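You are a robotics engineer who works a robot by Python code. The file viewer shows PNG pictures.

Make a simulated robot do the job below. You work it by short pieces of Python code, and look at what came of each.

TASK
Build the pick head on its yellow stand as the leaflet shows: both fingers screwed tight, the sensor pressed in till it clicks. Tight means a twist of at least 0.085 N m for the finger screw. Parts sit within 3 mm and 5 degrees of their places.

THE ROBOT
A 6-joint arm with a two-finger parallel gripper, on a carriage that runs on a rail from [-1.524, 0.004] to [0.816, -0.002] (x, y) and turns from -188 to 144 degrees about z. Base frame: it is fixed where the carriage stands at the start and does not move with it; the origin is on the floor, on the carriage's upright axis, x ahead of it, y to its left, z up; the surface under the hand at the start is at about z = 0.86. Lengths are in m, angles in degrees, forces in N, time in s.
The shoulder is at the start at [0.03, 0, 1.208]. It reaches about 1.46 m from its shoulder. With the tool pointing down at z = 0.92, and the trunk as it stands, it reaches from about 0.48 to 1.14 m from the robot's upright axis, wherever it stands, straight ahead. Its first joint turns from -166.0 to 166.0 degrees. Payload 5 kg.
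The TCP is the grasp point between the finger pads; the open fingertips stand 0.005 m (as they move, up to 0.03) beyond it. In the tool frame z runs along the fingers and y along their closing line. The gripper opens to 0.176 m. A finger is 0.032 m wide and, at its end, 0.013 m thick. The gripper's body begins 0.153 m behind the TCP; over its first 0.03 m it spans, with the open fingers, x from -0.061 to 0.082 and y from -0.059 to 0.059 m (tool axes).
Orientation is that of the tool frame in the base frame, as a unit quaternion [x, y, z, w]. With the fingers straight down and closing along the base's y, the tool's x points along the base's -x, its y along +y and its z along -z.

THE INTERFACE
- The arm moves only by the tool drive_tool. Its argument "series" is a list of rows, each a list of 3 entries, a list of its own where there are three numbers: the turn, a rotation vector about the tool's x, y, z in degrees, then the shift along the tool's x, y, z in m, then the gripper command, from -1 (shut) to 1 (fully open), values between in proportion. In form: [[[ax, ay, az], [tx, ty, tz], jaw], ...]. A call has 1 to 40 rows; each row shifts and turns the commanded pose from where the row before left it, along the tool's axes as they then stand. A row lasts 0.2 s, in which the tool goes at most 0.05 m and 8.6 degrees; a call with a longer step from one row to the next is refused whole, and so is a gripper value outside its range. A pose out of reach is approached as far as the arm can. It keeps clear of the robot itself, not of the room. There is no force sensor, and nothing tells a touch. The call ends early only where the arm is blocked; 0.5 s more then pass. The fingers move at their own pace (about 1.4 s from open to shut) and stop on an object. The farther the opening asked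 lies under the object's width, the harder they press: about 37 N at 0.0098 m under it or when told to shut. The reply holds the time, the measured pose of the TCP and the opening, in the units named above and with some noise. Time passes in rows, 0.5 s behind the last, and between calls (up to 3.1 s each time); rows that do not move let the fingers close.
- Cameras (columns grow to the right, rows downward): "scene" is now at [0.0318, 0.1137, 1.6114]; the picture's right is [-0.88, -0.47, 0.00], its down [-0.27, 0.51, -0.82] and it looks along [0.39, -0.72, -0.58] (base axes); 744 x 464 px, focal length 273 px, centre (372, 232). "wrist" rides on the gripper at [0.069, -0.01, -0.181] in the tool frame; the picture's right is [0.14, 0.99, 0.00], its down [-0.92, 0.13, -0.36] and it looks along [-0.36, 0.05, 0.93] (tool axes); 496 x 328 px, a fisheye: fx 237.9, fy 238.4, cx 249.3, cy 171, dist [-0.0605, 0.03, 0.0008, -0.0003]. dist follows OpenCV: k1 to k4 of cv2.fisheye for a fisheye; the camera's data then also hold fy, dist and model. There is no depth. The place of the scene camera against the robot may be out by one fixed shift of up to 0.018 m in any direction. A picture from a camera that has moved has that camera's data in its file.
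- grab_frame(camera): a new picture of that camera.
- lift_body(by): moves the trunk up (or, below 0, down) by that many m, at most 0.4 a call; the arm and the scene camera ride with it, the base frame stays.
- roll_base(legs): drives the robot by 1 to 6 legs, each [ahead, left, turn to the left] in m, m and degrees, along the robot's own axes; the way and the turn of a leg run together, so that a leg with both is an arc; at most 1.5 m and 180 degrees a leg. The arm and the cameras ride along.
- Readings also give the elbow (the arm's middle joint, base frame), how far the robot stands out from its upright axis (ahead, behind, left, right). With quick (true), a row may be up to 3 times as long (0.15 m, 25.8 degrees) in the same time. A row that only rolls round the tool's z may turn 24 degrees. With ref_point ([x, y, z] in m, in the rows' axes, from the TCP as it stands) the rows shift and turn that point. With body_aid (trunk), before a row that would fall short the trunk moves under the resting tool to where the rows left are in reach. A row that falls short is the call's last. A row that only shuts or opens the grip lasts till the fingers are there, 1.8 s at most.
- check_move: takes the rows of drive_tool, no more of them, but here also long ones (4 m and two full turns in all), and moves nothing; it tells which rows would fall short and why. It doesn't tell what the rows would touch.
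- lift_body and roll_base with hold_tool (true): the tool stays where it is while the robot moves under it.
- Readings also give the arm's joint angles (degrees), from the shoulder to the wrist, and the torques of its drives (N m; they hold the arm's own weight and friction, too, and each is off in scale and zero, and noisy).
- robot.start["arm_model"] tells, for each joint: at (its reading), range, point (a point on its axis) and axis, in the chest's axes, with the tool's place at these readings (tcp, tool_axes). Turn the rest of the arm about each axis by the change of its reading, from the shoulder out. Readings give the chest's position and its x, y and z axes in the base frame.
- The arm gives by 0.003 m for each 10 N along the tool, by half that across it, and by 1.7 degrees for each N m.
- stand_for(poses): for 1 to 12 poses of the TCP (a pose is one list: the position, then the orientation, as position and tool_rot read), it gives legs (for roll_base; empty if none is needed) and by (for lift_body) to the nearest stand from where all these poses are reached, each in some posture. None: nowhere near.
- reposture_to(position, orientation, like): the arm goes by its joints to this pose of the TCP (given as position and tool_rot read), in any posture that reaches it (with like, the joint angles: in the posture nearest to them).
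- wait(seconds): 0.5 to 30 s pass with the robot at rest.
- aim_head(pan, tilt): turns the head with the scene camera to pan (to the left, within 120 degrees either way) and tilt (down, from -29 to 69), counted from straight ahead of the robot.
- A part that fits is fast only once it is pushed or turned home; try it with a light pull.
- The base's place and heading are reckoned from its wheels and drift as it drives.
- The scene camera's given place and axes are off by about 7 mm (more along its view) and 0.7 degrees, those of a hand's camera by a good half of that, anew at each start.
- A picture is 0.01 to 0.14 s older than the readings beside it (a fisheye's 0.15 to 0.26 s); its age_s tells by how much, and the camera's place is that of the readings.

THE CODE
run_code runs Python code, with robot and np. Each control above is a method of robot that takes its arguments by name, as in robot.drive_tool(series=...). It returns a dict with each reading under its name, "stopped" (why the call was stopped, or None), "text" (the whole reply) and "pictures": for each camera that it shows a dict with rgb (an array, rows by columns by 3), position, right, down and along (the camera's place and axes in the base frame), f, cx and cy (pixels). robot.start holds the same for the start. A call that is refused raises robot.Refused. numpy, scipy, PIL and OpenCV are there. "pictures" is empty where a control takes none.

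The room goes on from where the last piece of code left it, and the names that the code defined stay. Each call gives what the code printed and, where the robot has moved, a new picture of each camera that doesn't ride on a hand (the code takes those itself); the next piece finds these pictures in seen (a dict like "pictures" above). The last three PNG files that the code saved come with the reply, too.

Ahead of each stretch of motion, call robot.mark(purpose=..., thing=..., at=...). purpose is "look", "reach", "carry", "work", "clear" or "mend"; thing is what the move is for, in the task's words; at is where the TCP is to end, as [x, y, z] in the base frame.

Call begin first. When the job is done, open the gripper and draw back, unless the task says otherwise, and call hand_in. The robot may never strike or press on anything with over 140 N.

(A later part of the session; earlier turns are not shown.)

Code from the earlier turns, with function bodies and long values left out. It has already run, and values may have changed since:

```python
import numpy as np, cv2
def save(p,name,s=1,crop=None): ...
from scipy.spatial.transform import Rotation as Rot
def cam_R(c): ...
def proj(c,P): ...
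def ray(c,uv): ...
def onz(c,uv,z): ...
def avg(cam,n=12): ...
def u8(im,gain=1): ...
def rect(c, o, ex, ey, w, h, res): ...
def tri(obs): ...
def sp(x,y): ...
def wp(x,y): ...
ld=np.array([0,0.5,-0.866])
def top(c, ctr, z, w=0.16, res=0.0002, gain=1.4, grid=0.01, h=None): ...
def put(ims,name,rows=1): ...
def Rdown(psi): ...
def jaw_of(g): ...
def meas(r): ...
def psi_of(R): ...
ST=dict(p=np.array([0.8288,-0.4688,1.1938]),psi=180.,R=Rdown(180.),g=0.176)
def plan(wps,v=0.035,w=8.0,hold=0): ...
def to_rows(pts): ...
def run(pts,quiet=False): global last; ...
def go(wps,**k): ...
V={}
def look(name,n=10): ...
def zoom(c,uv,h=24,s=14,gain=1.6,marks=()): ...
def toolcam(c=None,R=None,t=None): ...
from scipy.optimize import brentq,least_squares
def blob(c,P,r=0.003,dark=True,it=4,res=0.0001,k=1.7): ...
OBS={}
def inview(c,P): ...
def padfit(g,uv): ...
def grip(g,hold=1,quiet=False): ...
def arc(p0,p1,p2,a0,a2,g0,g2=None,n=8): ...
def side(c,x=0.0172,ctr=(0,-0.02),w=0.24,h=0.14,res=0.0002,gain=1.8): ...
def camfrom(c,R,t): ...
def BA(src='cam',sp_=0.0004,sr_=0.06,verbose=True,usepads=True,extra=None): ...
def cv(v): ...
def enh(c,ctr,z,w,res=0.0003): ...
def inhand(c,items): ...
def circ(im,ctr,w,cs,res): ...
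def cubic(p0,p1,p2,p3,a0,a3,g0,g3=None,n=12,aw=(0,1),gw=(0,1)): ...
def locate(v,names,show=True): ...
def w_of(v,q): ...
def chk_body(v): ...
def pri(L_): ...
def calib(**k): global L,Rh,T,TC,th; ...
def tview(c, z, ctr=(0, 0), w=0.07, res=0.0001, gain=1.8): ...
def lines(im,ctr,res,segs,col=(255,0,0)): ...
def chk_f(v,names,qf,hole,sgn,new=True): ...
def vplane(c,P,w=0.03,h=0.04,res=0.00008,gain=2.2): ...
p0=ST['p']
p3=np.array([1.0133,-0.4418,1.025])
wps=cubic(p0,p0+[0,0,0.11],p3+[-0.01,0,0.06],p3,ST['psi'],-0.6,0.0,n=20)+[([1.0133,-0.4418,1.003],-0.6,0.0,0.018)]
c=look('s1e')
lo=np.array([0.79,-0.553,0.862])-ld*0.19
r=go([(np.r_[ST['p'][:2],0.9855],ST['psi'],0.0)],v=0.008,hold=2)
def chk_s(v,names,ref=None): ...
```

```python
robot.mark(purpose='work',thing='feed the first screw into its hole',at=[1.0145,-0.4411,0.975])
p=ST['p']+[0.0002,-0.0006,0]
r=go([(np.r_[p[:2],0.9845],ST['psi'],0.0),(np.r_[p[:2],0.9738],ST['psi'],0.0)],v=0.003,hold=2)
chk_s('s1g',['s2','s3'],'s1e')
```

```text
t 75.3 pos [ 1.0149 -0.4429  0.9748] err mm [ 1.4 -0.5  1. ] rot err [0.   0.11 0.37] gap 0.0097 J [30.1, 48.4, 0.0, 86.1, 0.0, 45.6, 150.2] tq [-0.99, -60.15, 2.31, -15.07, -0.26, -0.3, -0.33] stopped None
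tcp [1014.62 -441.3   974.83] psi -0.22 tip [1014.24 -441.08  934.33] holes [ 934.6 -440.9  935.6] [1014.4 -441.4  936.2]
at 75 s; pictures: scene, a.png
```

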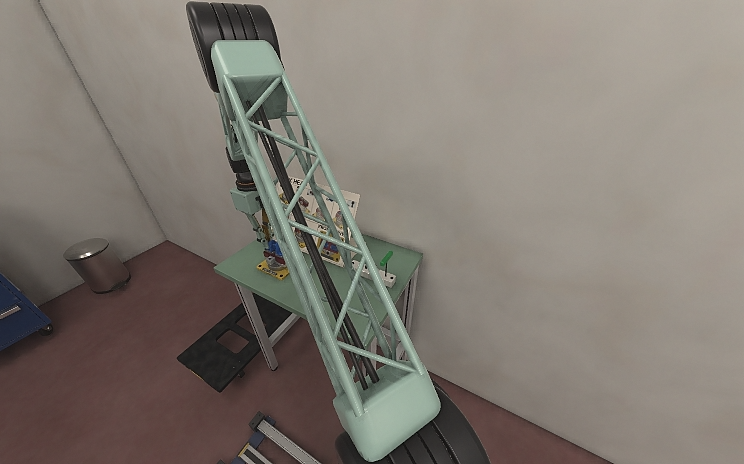

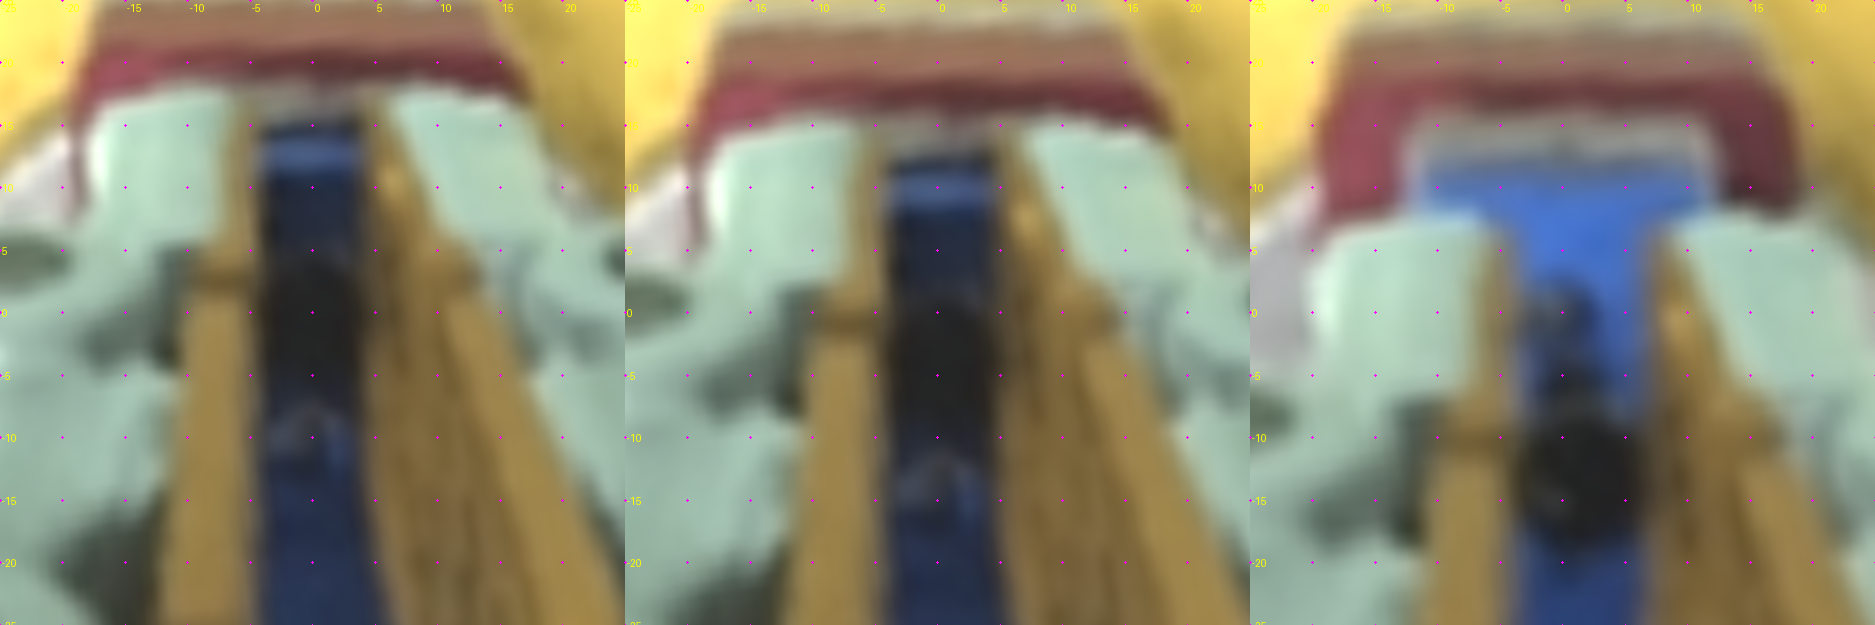

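```python
robot.mark(purpose='clear',thing='first screw, standing in its hole',at=[1.0145,-0.4411,1.022])
r=grip(0.022,hold=2)
chk_s('s1h',['s2','s3'],'s1e')
```

```text
t 76.7 pos [ 1.0138 -0.4413  0.974 ] err mm [0.3 1.1 0.2] rot err [0.   0.11 0.37] gap 0.0214 J [30.1, 48.4, 0.0, 86.2, 0.0, 45.5, 150.2] tq [-1.73, -62.44, 2.2, -16.83, 0.46, -0.89, -0.66] stopped None
tcp [1013.69 -441.76  973.98] psi -0.23 tip [1013.31 -441.56  933.48] holes [ 934.7 -440.9  935.6] [1014.4 -441.3  936.2]
at 77 s; pictures: scene, a.png
```

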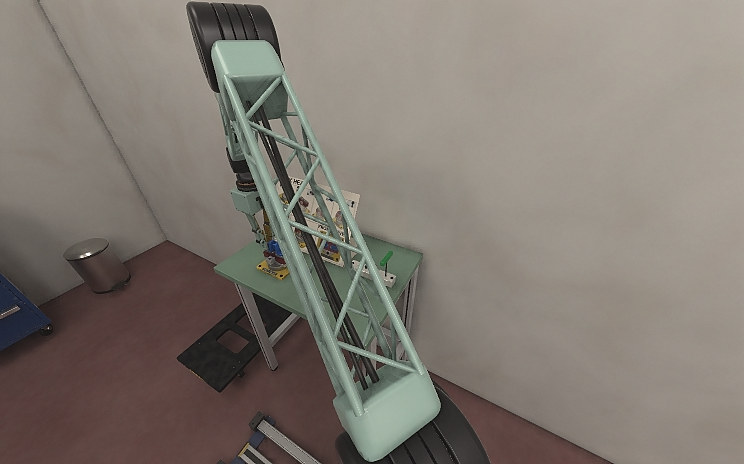

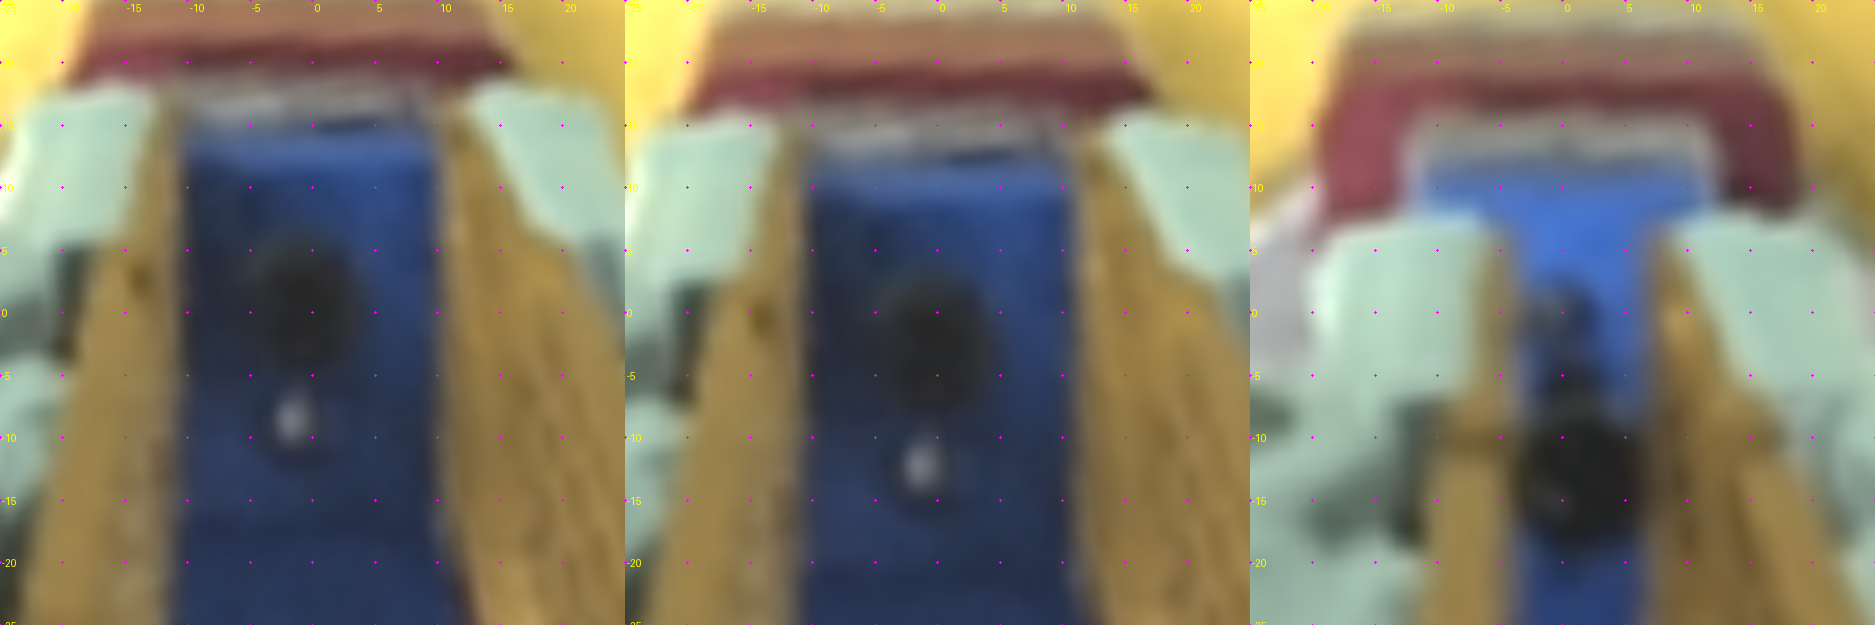

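```python
p1=np.r_[ST['p'][:2],1.022]
wps=[(p1,ST['psi'],0.022,0.022)]+cubic(p1,p1+[0,0,0.035],[0.66,-0.545,1.06],[0.6378,-0.5698,0.945],ST['psi'],179.5,0.022,n=20,aw=(0.01,0.8))
print(np.array([np.r_[w[0],w[1]] for w in wps]).round(3)[-9:])
robot.mark(purpose='reach',thing='second finger screw in the rack',at=[0.639,-0.5698,0.924])
r=go(wps,v=0.04,w=8.4,hold=2)
c=look('s2a'); save(u8(c['rgb'],1.4),'w.png',3)
locate('s2a',['r1','s4','s1','t1','t2']); 
put([tview(c,c['tp'][2]-0.903,w=0.05)],'a.png')
```

```text
[[  0.78   -0.514   1.032 128.669]
 [  0.754  -0.523   1.026 143.436]
 [  0.729  -0.531   1.019 157.663]
 [  0.706  -0.539   1.01  171.153]
 [  0.685  -0.547   1.001 179.5  ]
 [  0.668  -0.554   0.989 179.5  ]
 [  0.654  -0.56    0.976 179.5  ]
 [  0.644  -0.566   0.961 179.5  ]
 [  0.638  -0.57    0.945 179.5  ]]
t 83.1 pos [ 0.6386 -0.5689  0.9445] err mm [ 0.8  0.9 -0.5] rot err [0.23 0.11 0.5 ] gap 0.0214 J [55.8, 39.2, 0.0, 115.2, -0.1, 25.7, -55.6] tq [-1.29, -51.7, 2.65, -9.39, 0.64, -0.75, -0.47] stopped None
   r1 [241.8 204.2] [-1.56  1.24  0.  ] 5.72
   t1 [337.9 200.1] [-1.72  1.22  0.  ] 1.81
   t2 [363.5 141.5] [-1.64  0.68  0.  ] 1.66
at 83 s; pictures: scene, w.png, a.png
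```

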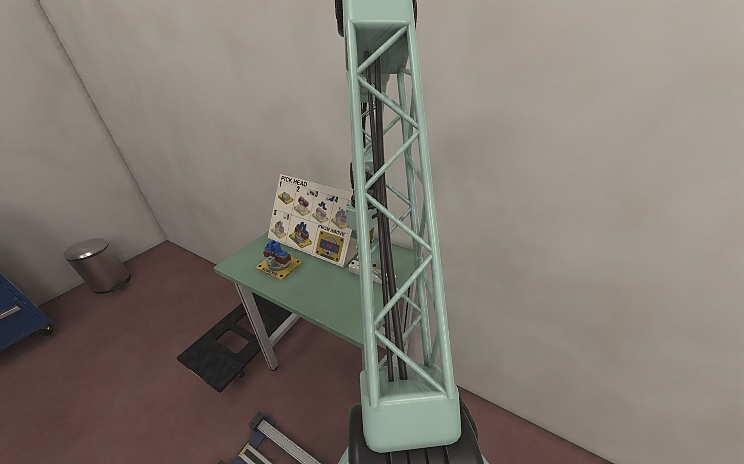

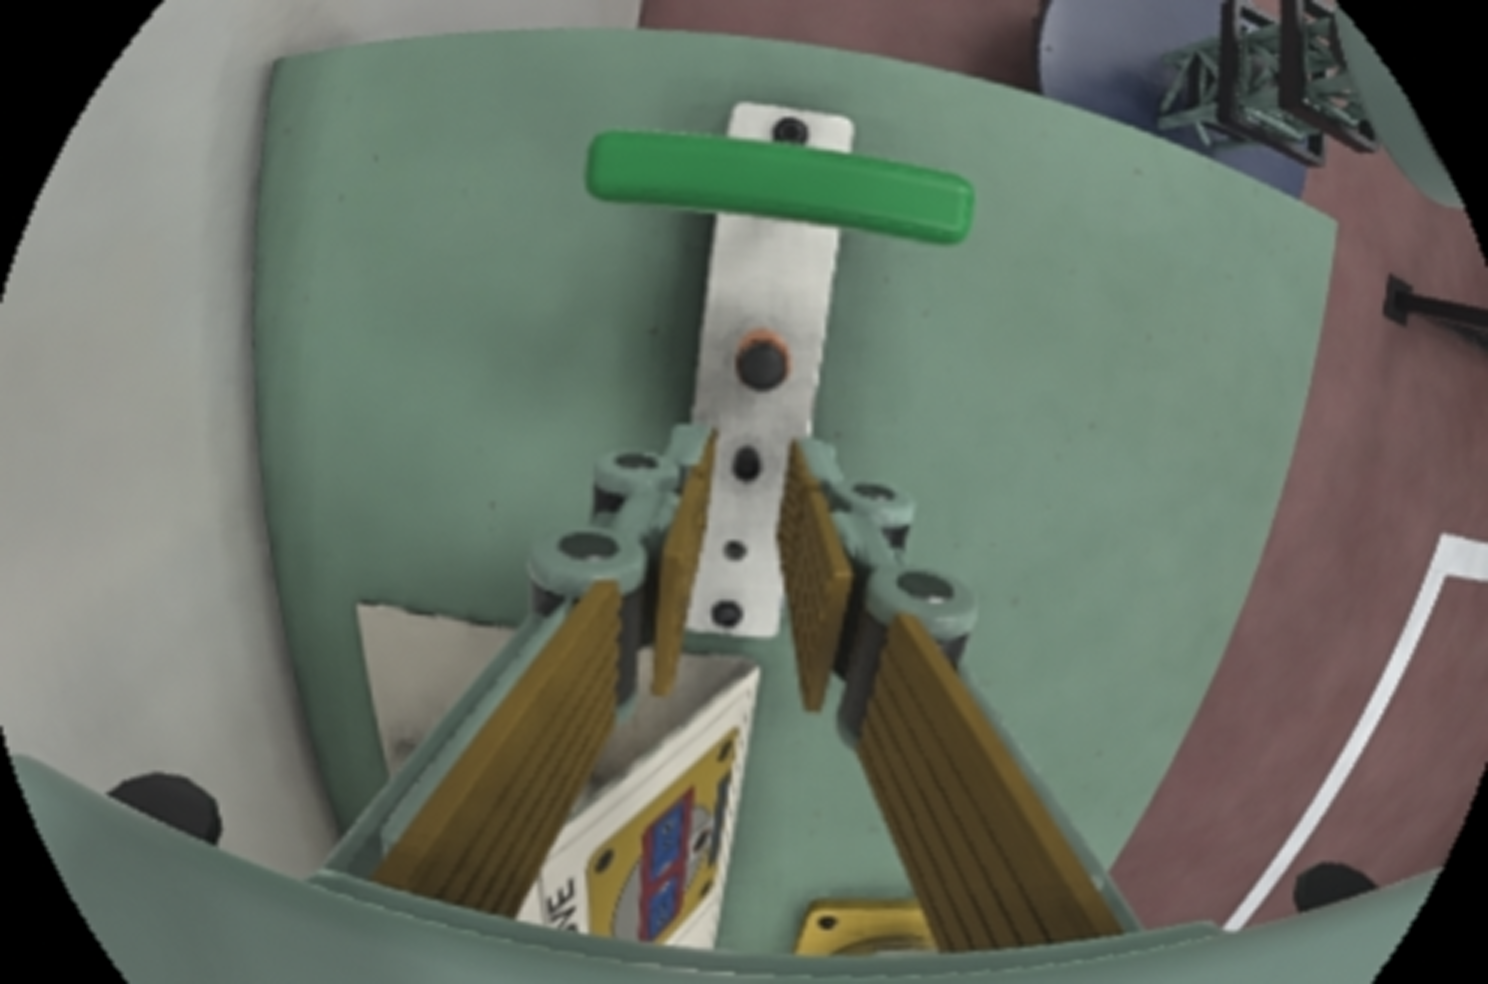

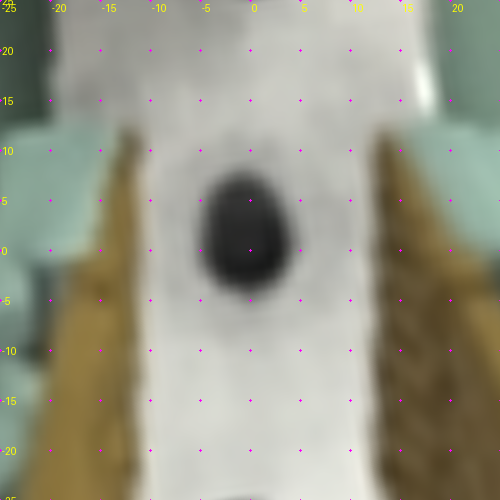

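```python
OBS['s2a','r0']=blob(cv('s2a'),L['r0'],0.0045,it=6)[0] if False else None
del OBS['s2a','r0']
r=go([(np.r_[ST['p'][:2]+[-0.0005,-0.0002],0.9242],ST['psi'],0.022)],v=0.012,hold=1)
c=look('s2b')
r=grip(0.0,hold=2)
c=look('s2c')
put([tview(V[v],0.021,w=0.04,res=0.00007,gain=2.5) for v in ('s2b','s2c','s1c')],'a.png')
```

```text
t 84.2 pos [ 0.638  -0.5698  0.9251] err mm [0.7 0.2 0.9] rot err [0.23 0.11 0.5 ] gap 0.0214 J [55.8, 40.8, 0.0, 115.3, -0.1, 24.0, -55.6] tq [-1.95, -50.6, 2.94, -8.52, 0.57, -0.46, -0.74] stopped None
t 85.4 pos [ 0.6381 -0.5699  0.925 ] err mm [0.8 0.1 0.8] rot err [0.23 0.11 0.5 ] gap 0.0098 J [55.8, 40.8, 0.0, 115.4, -0.1, 24.0, -55.6] tq [-1.91, -52.24, 1.59, -8.99, 0.47, -0.66, -0.49] stopped None
at 85 s; pictures: scene, a.png
```

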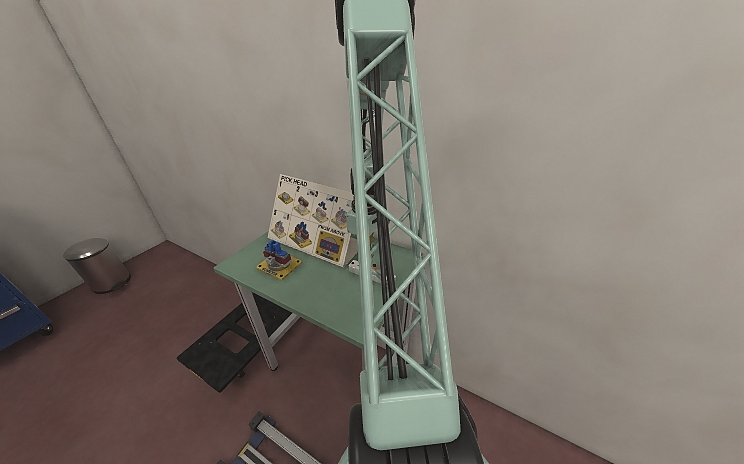

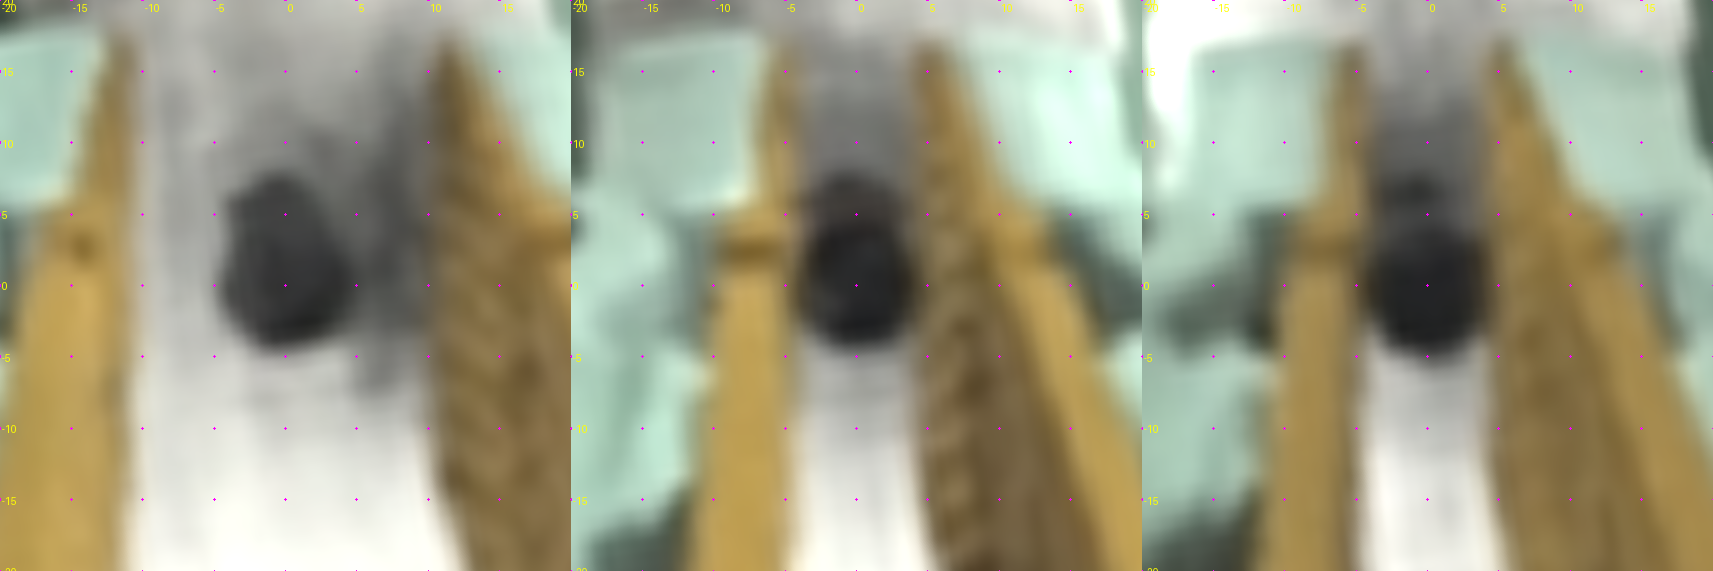

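```python
robot.mark(purpose='carry',thing='second screw into the outer hole of the near finger',at=[0.9346,-0.4408,0.975])
p0=ST['p']+[0,0,0.018]; p3=np.array([0.9339,-0.4408,1.003])
wps=[(p0,ST['psi'],0.0,0.01)]+cubic(p0,p0+[0,0,0.08],p3+[-0.03,0,0.06],p3,ST['psi'],179.4,0.0,n=20)
print(np.array([w[0] for w in wps]).round(3)[-6:])
r=go(wps,v=0.035,hold=2)
def chk_s(v,names,ref=None,tip=(0,-0.0002,0.041)):
    c=look(v); locate(v,names,False); calib(verbose=False); print('tcp',(T[v][1]*1000).round(2),'psi',round(psi_of(T[v][0]),2),'tip',(w_of(v,np.array(tip))*1000).round(2),'holes',(L['pA']*1000).round(1),(L['pB']*1000).round(1))
    ims=[tview(V[v],0.021,w=0.05,res=0.00008,gain=2.5),tview(V[v],T[v][1][2]-0.9435,w=0.05,res=0.00008,gain=2.5)]
    if ref: ims.append(tview(V[ref],T[ref][1][2]-0.9435,w=0.05,res=0.00008,gain=2.5))
    put(ims,'a.png')
chk_s('s2d',['s1','s4'],'s1e'); save(u8(V['s2d']['rgb'],1.4),'w.png',3)
```

```text
[[ 0.875 -0.461  1.03 ]
 [ 0.892 -0.454  1.027]
 [ 0.906 -0.449  1.023]
 [ 0.918 -0.444  1.018]
 [ 0.928 -0.442  1.011]
 [ 0.934 -0.441  1.003]]
t 88.9 pos [ 0.936  -0.4402  1.0028] err mm [ 2.1  0.6 -0.2] rot err [0.12 0.11 0.6 ] gap 0.0098 J [32.8, 42.1, 0.0, 96.6, 0.0, 41.4, -32.7] tq [-2.61, -56.18, 1.09, -14.04, 0.42, -0.87, -0.42] stopped None
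tcp [ 935.11 -439.62 1002.99] psi -179.99 tip [ 935.02 -439.73  961.99] holes [ 934.7 -440.9  935.6] [1014.4 -441.4  936.3]
at 89 s; pictures: scene, a.png, w.png
```

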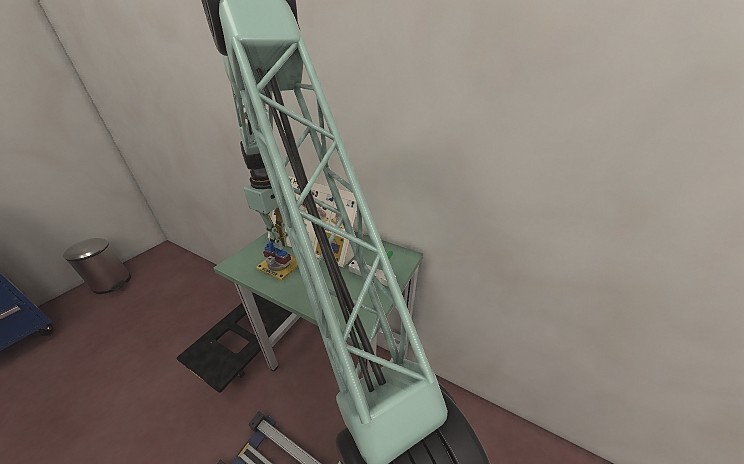

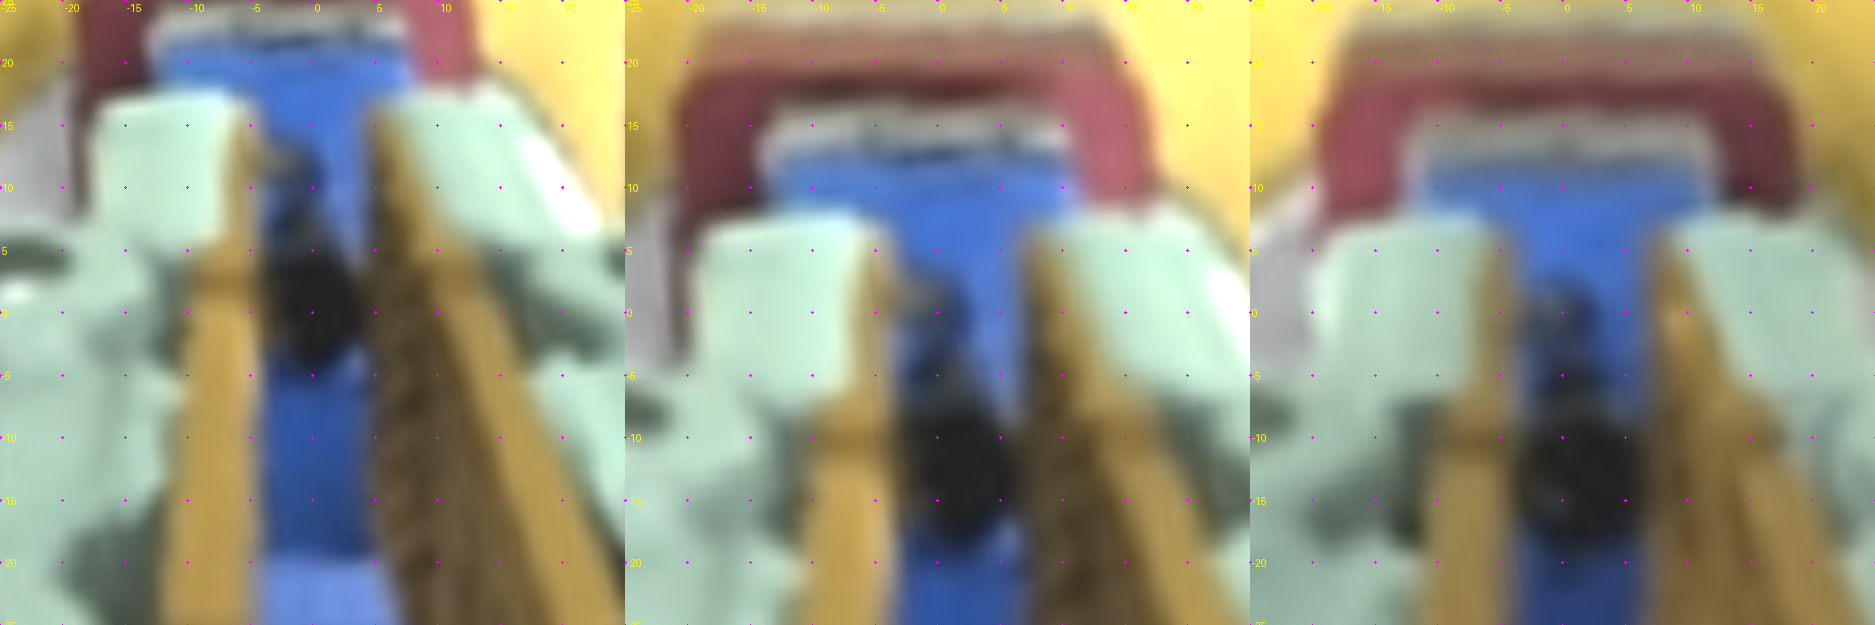

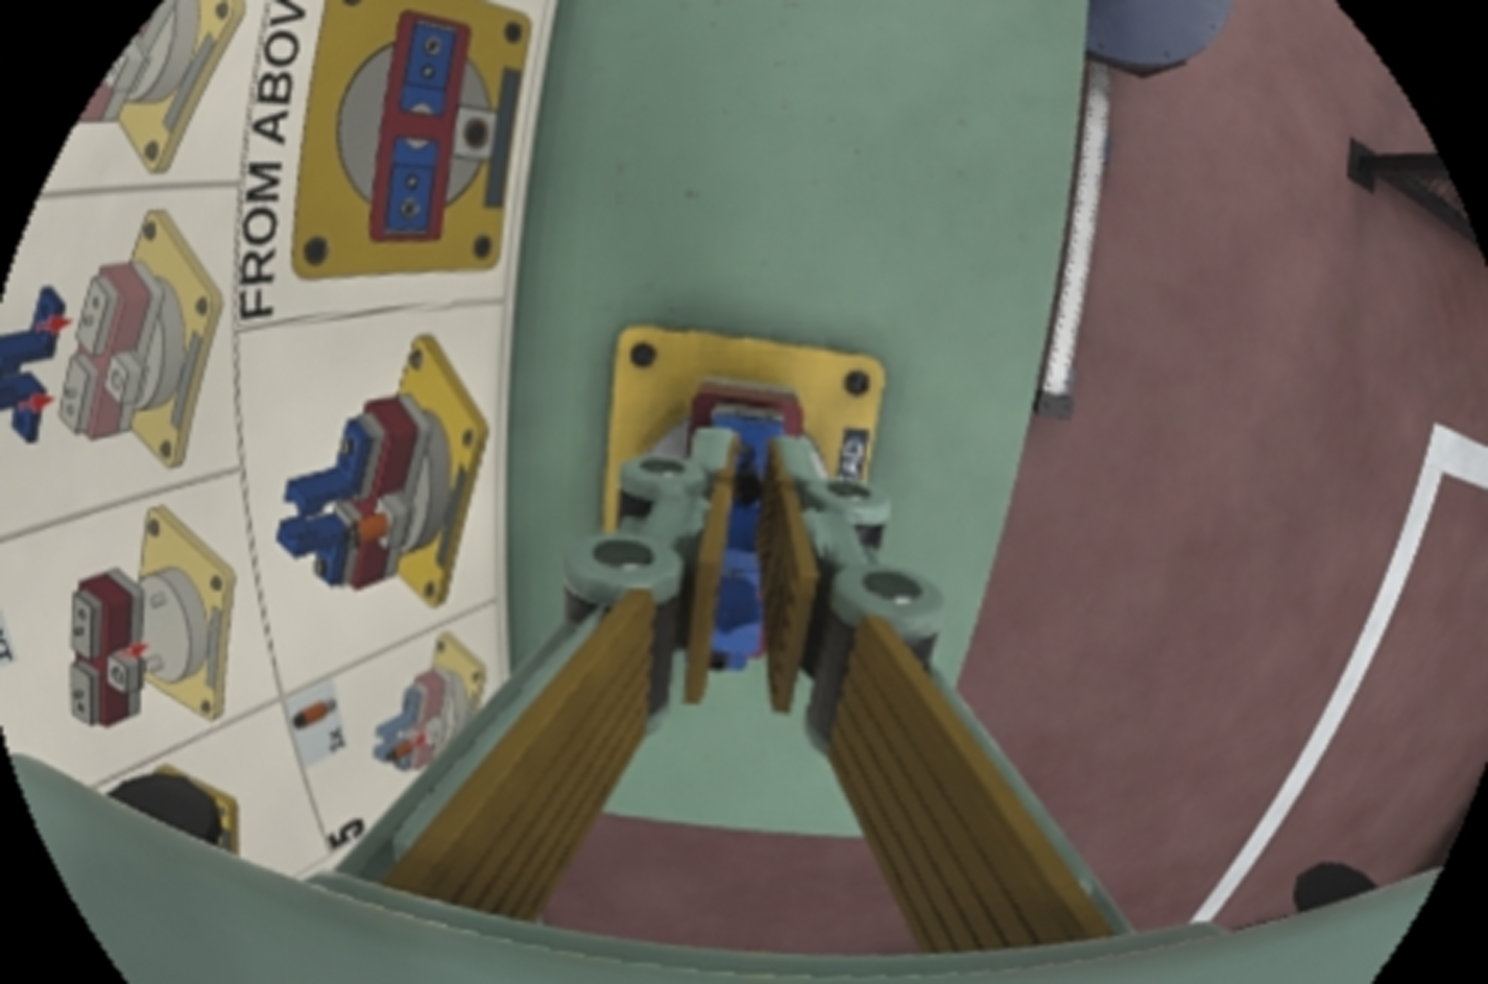

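```python
r=go([(np.r_[ST['p'][:2]+[-0.0003,-0.001],0.986],ST['psi'],0.0)],v=0.008,hold=2)
chk_s('s2e',['s1','s4'],'s1f')
```

```text
t 90.2 pos [ 0.9344 -0.4413  0.9867] err mm [0.8 0.5 0.7] rot err [0.23 0.11 0.6 ] gap 0.0098 J [32.9, 43.2, 0.0, 96.9, 0.0, 40.1, -32.8] tq [-0.85, -58.09, 2.08, -14.64, 0.37, -0.88, -0.72] stopped None
tcp [ 934.36 -440.9   986.95] psi -180.0 tip [ 934.28 -440.93  945.95] holes [ 934.7 -440.9  935.6] [1014.4 -441.4  936.3]
at 90 s; pictures: scene, a.png
```

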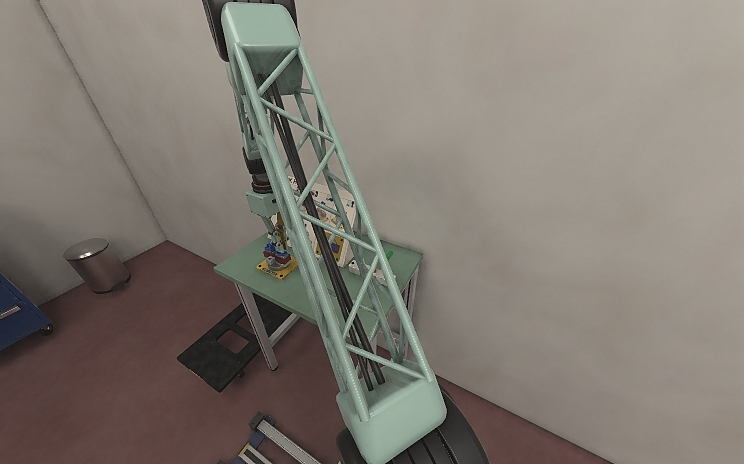

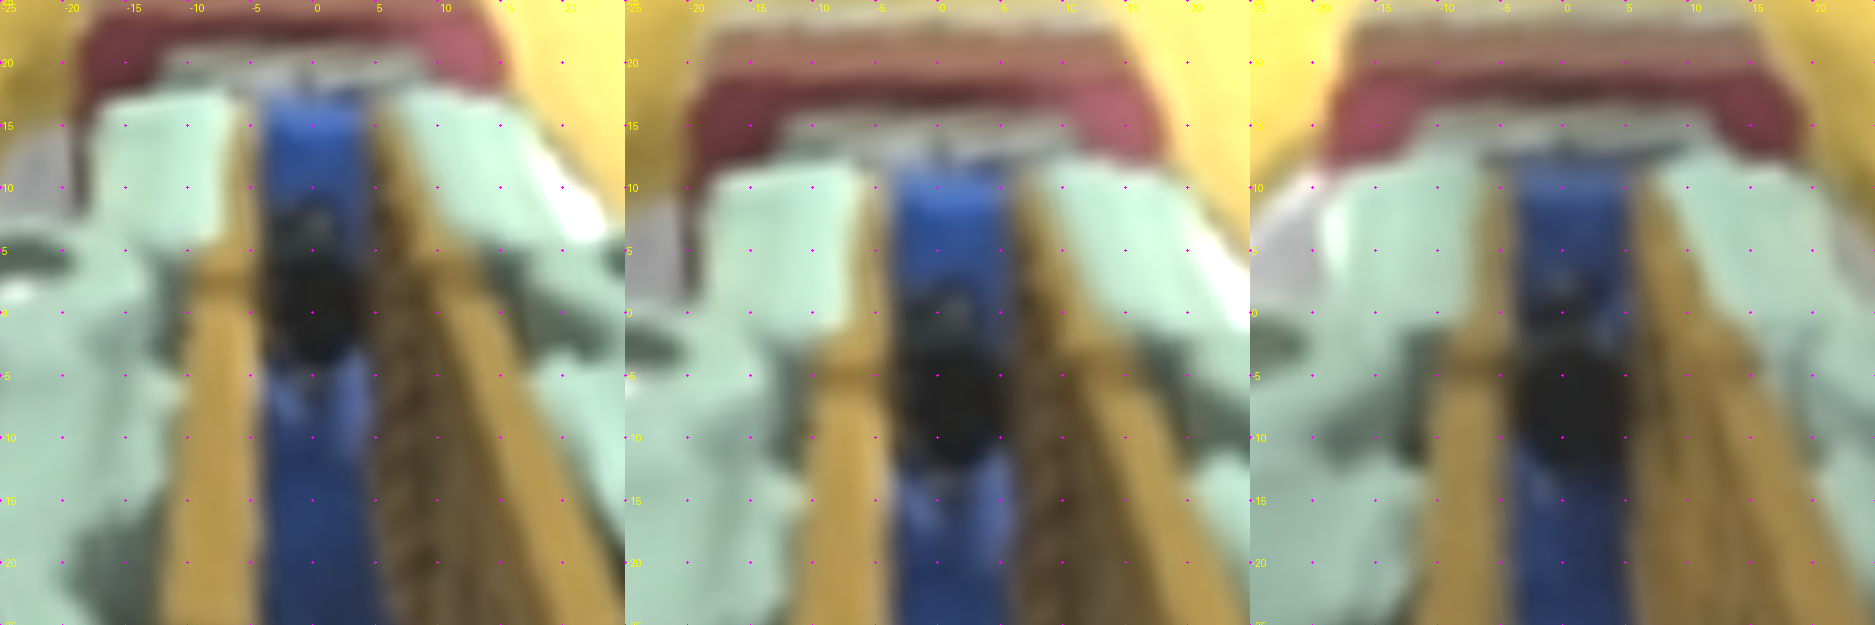

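```python
robot.mark(purpose='work',thing='feed the second screw into its hole',at=[0.9346,-0.4409,0.975])
p=ST['p']+[0.0002,0.0001,0]
r=go([(np.r_[p[:2],0.985],ST['psi'],0.0),(np.r_[p[:2],0.9738],ST['psi'],0.0)],v=0.003,hold=2)
chk_s('s2f',['s1','s4'],'s1g')
```

```text
t 92.1 pos [ 0.9342 -0.4403  0.9761] err mm [0.4 1.4 2.3] rot err [0.23 0.23 0.6 ] gap 0.0098 J [32.9, 43.9, 0.0, 96.9, -0.1, 39.4, -32.6] tq [-4.77, -56.37, 1.54, -14.43, 1.19, -2.12, -0.49] stopped None
tcp [ 934.56 -441.24  976.27] psi -180.0 tip [ 934.4  -441.29  935.27] holes [ 934.6 -440.9  935.6] [1014.4 -441.4  936.3]
at 92 s; pictures: scene, a.png
```

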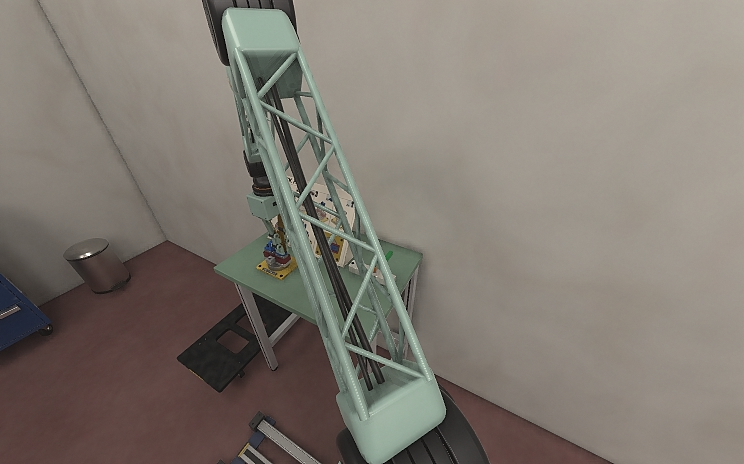

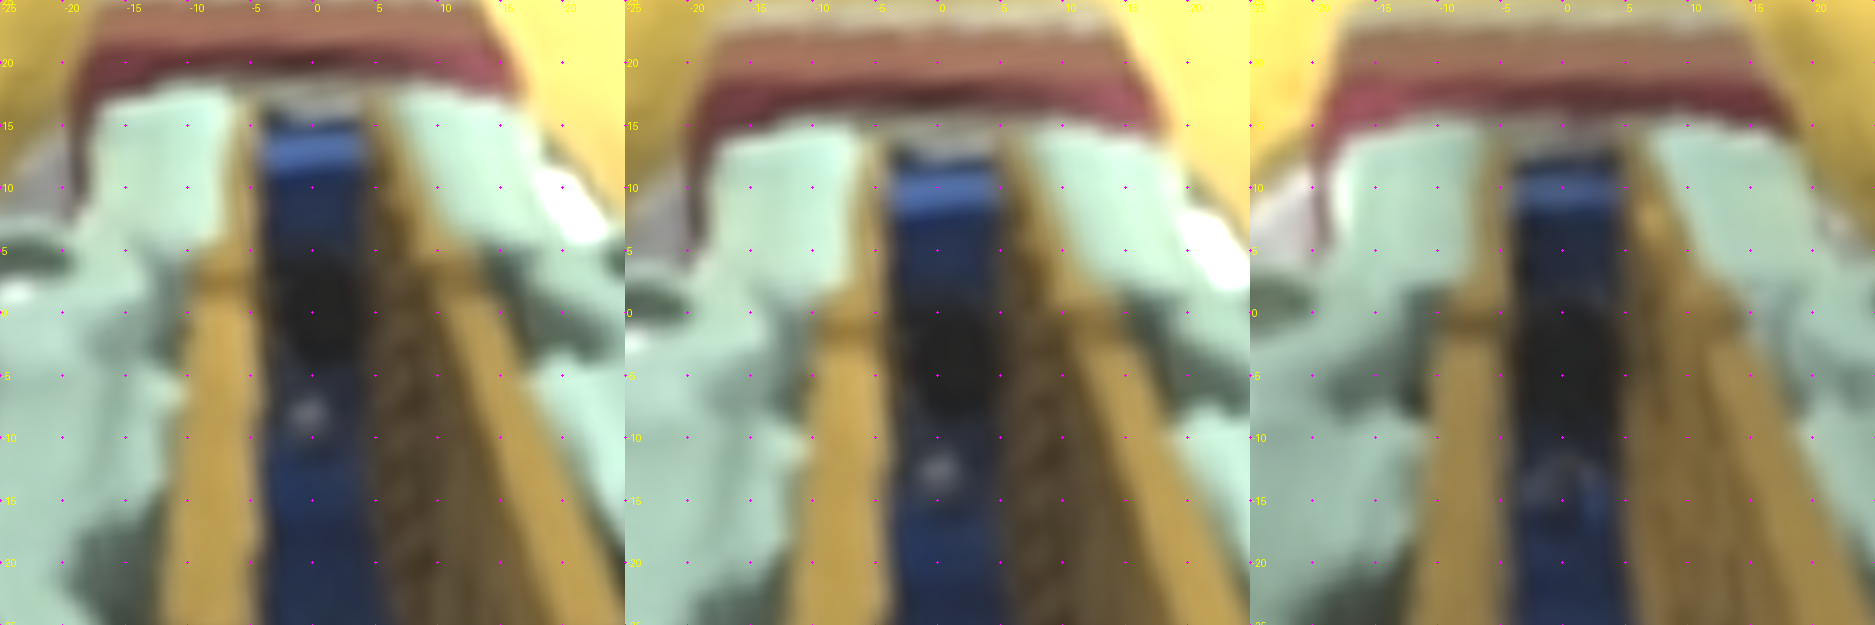

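```python
robot.mark(purpose='clear',thing='second screw, standing in its hole',at=[0.9346,-0.4409,1.022])
p=ST['p']+[0,0,0.0012]
r=run([(p,ST['psi'],0.0),(p,ST['psi'],0.022),(p,ST['psi'],0.022)])
chk_s('s2g',['s1','s4'],'s1h')
for v in ('s1a','s2a','s2c','s1d'): locate(v,['r1','t1','t2','t3','t5'],True)
```

```text
t 93.2 pos [ 0.9359 -0.4395  0.9755] err mm [2.1 2.2 0.5] rot err [0.12 0.23 0.14] gap 0.0216 J [32.8, 43.9, 0.0, 96.9, -0.1, 39.4, -32.1] tq [-0.94, -59.01, 1.97, -14.34, 0.29, -0.77, -0.62] stopped None
tcp [ 935.67 -440.48  975.54] psi 179.53 tip [ 935.5  -440.61  934.54] holes [ 934.7 -440.8  935.6] [1014.4 -441.3  936.3]
   r1 [252.3 127.7] [ 0.01 -0.02  0.  ] 5.85
   t1 [148.3 114.5] [0.36 0.52 0.  ] 1.59
   t2 [138.9 175.6] [0.58 0.12 0.  ] 1.83
   t3 [160.7 135.7] [0.47 0.42 0.  ] 1.43
   t5 [145.4 149.9] [0.26 0.69 0.  ] 1.43
   r1 [241.8 204.2] [-0.    0.03  0.  ] 5.73
   t1 [337.9 200.1] [-0.11  0.17  0.  ] 1.81
   t2 [363.5 141.5] [ 0.   -0.11  0.  ] 1.66
   t3 [330.4 181.1] [-0.21 -0.17  0.  ] 1.44
   t5 [348.9 168.3] [-0.02  0.01  0.  ] 1.49
   r1 [241.3 213.5] [-1.54  0.02  0.  ] 5.61
   t1 [342.2 208.3] [-0.53 -0.24  0.  ] 1.71
   t2 [370.6 147. ] [-0.35  0.3   0.  ] 1.46
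   t3 [335.2 188.7] [-0.67 -0.01  0.  ] 1.4
   t5 [354.6 175.1] [-0.5 -0.   0. ] 1.59
   r1 [251.9 127.8] [-0.99 -0.99  0.  ] 5.83
   t1 [144.5 114.6] [-0.62 -0.04  0.  ] 1.56
   t2 [135.  177.4] [-0.52  0.21  0.  ] 1.92
   t3 [157.3 136.5] [-0.69 -0.15  0.  ] 1.5
   t5 [142.  151.3] [-1.11 -0.06  0.  ] 1.42
at 93 s; pictures: scene, a.png
```

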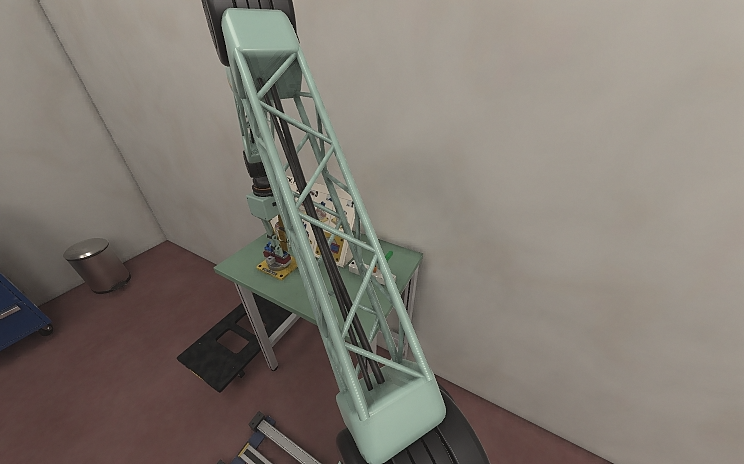

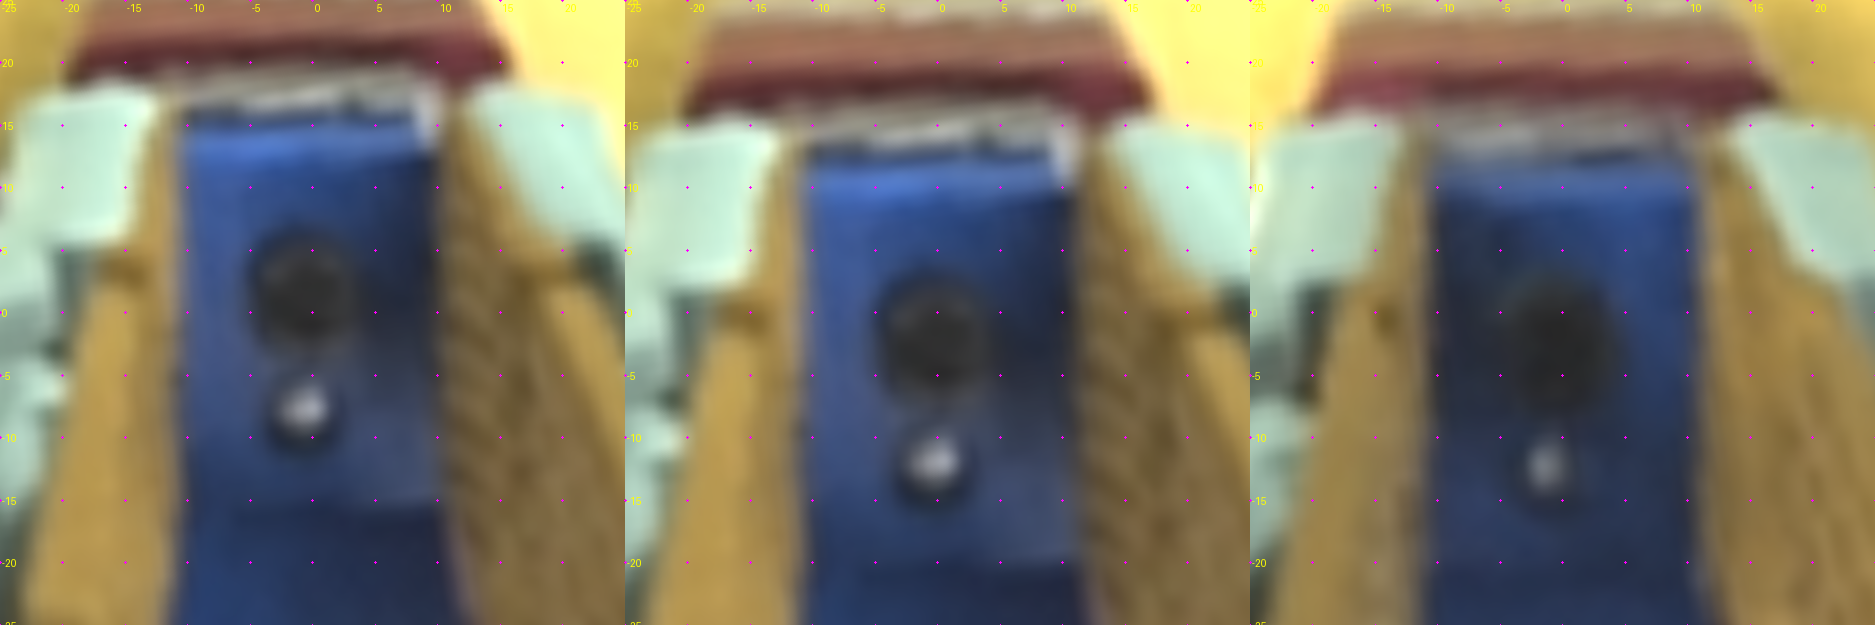

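```python
calib(verbose=False)
from scipy.spatial import ConvexHull
def green_contour(c):
    im=c['rgb']; s=4
    big=cv2.resize(im.astype(np.float32),None,fx=s,fy=s,interpolation=cv2.INTER_CUBIC)
    R_,G_,B_=big[...,0],big[...,1],big[...,2]
    sc=(G_-R_)/(G_+8)
    m=(sc>0.42).astype(np.uint8)
    n,lab,st,_=cv2.connectedComponentsWithStats(m); k=1+np.argmax(st[1:,4])
    cs,_=cv2.findContours((lab==k).astype(np.uint8),cv2.RETR_EXTERNAL,cv2.CHAIN_APPROX_NONE)
    p=(max(cs,key=len)[:,0,:]+0.5)/s-0.5
    return p[::4]
def box_sd(o,d,ctr,R,h,r):
    # least signed distance along each ray to a rounded box
    t0=((ctr-o)*d).sum(1); ts=t0[:,None]+np.linspace(-0.05,0.05,201)[None]
    P=(o+ts[...,None]*d[:,None,:]-ctr)@R
    q=np.abs(P)-(h-r); sd=np.linalg.norm(np.maximum(q,0),axis=-1)+np.minimum(q.max(-1),0)-r
    return sd.min(1)
GV=['W0','f2','f2c','s1a','s1d','s2a','s2c']
GD=[]
for v in GV:
    c=cv(v); p=green_contour(c); p=p[(p[:,0]<470)&(p[:,1]<306)&(p[:,1]>4)]
    GD.append((c['position'],np.array([ray(c,a) for a in p])))
def kres(x):
    R=Rot.from_rotvec(x[3:6]*1e-2).as_matrix()
    return np.concatenate([box_sd(o,d,x[:3]*1e-3,R,x[6:9]*1e-3,x[9]*1e-3)*1e3 for o,d in GD])
s=least_squares(kres,[562,-570,975,0,0,0,7,38,9,3],loss='soft_l1',f_scale=0.4)
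print(s.x.round(2),np.degrees(s.x[3:6]*1e-2).round(2),np.std(s.fun))
KX=s.x.copy()
put([vplane(cv(v),[0.562,-0.5698,0.935],w=0.04,h=0.13,res=0.00013,gain=1.6) for v in ('f2','f2c','s1a','s1d')]+[top(cv('s2a'),[0.562,-0.57],KX[2]*1e-3+KX[8]*1e-3,0.04,0.00013,h=0.13)],'a.png')
```

```text
[ 5.5448e+02 -5.7300e+02  9.7531e+02  2.2000e+00 -1.9730e+01  3.7000e-01
  5.2600e+00  3.7890e+01  7.4200e+00 -5.6000e+00] [  1.26 -11.31   0.21] 0.5625579682226085
at 93 s; pictures: a.png
```

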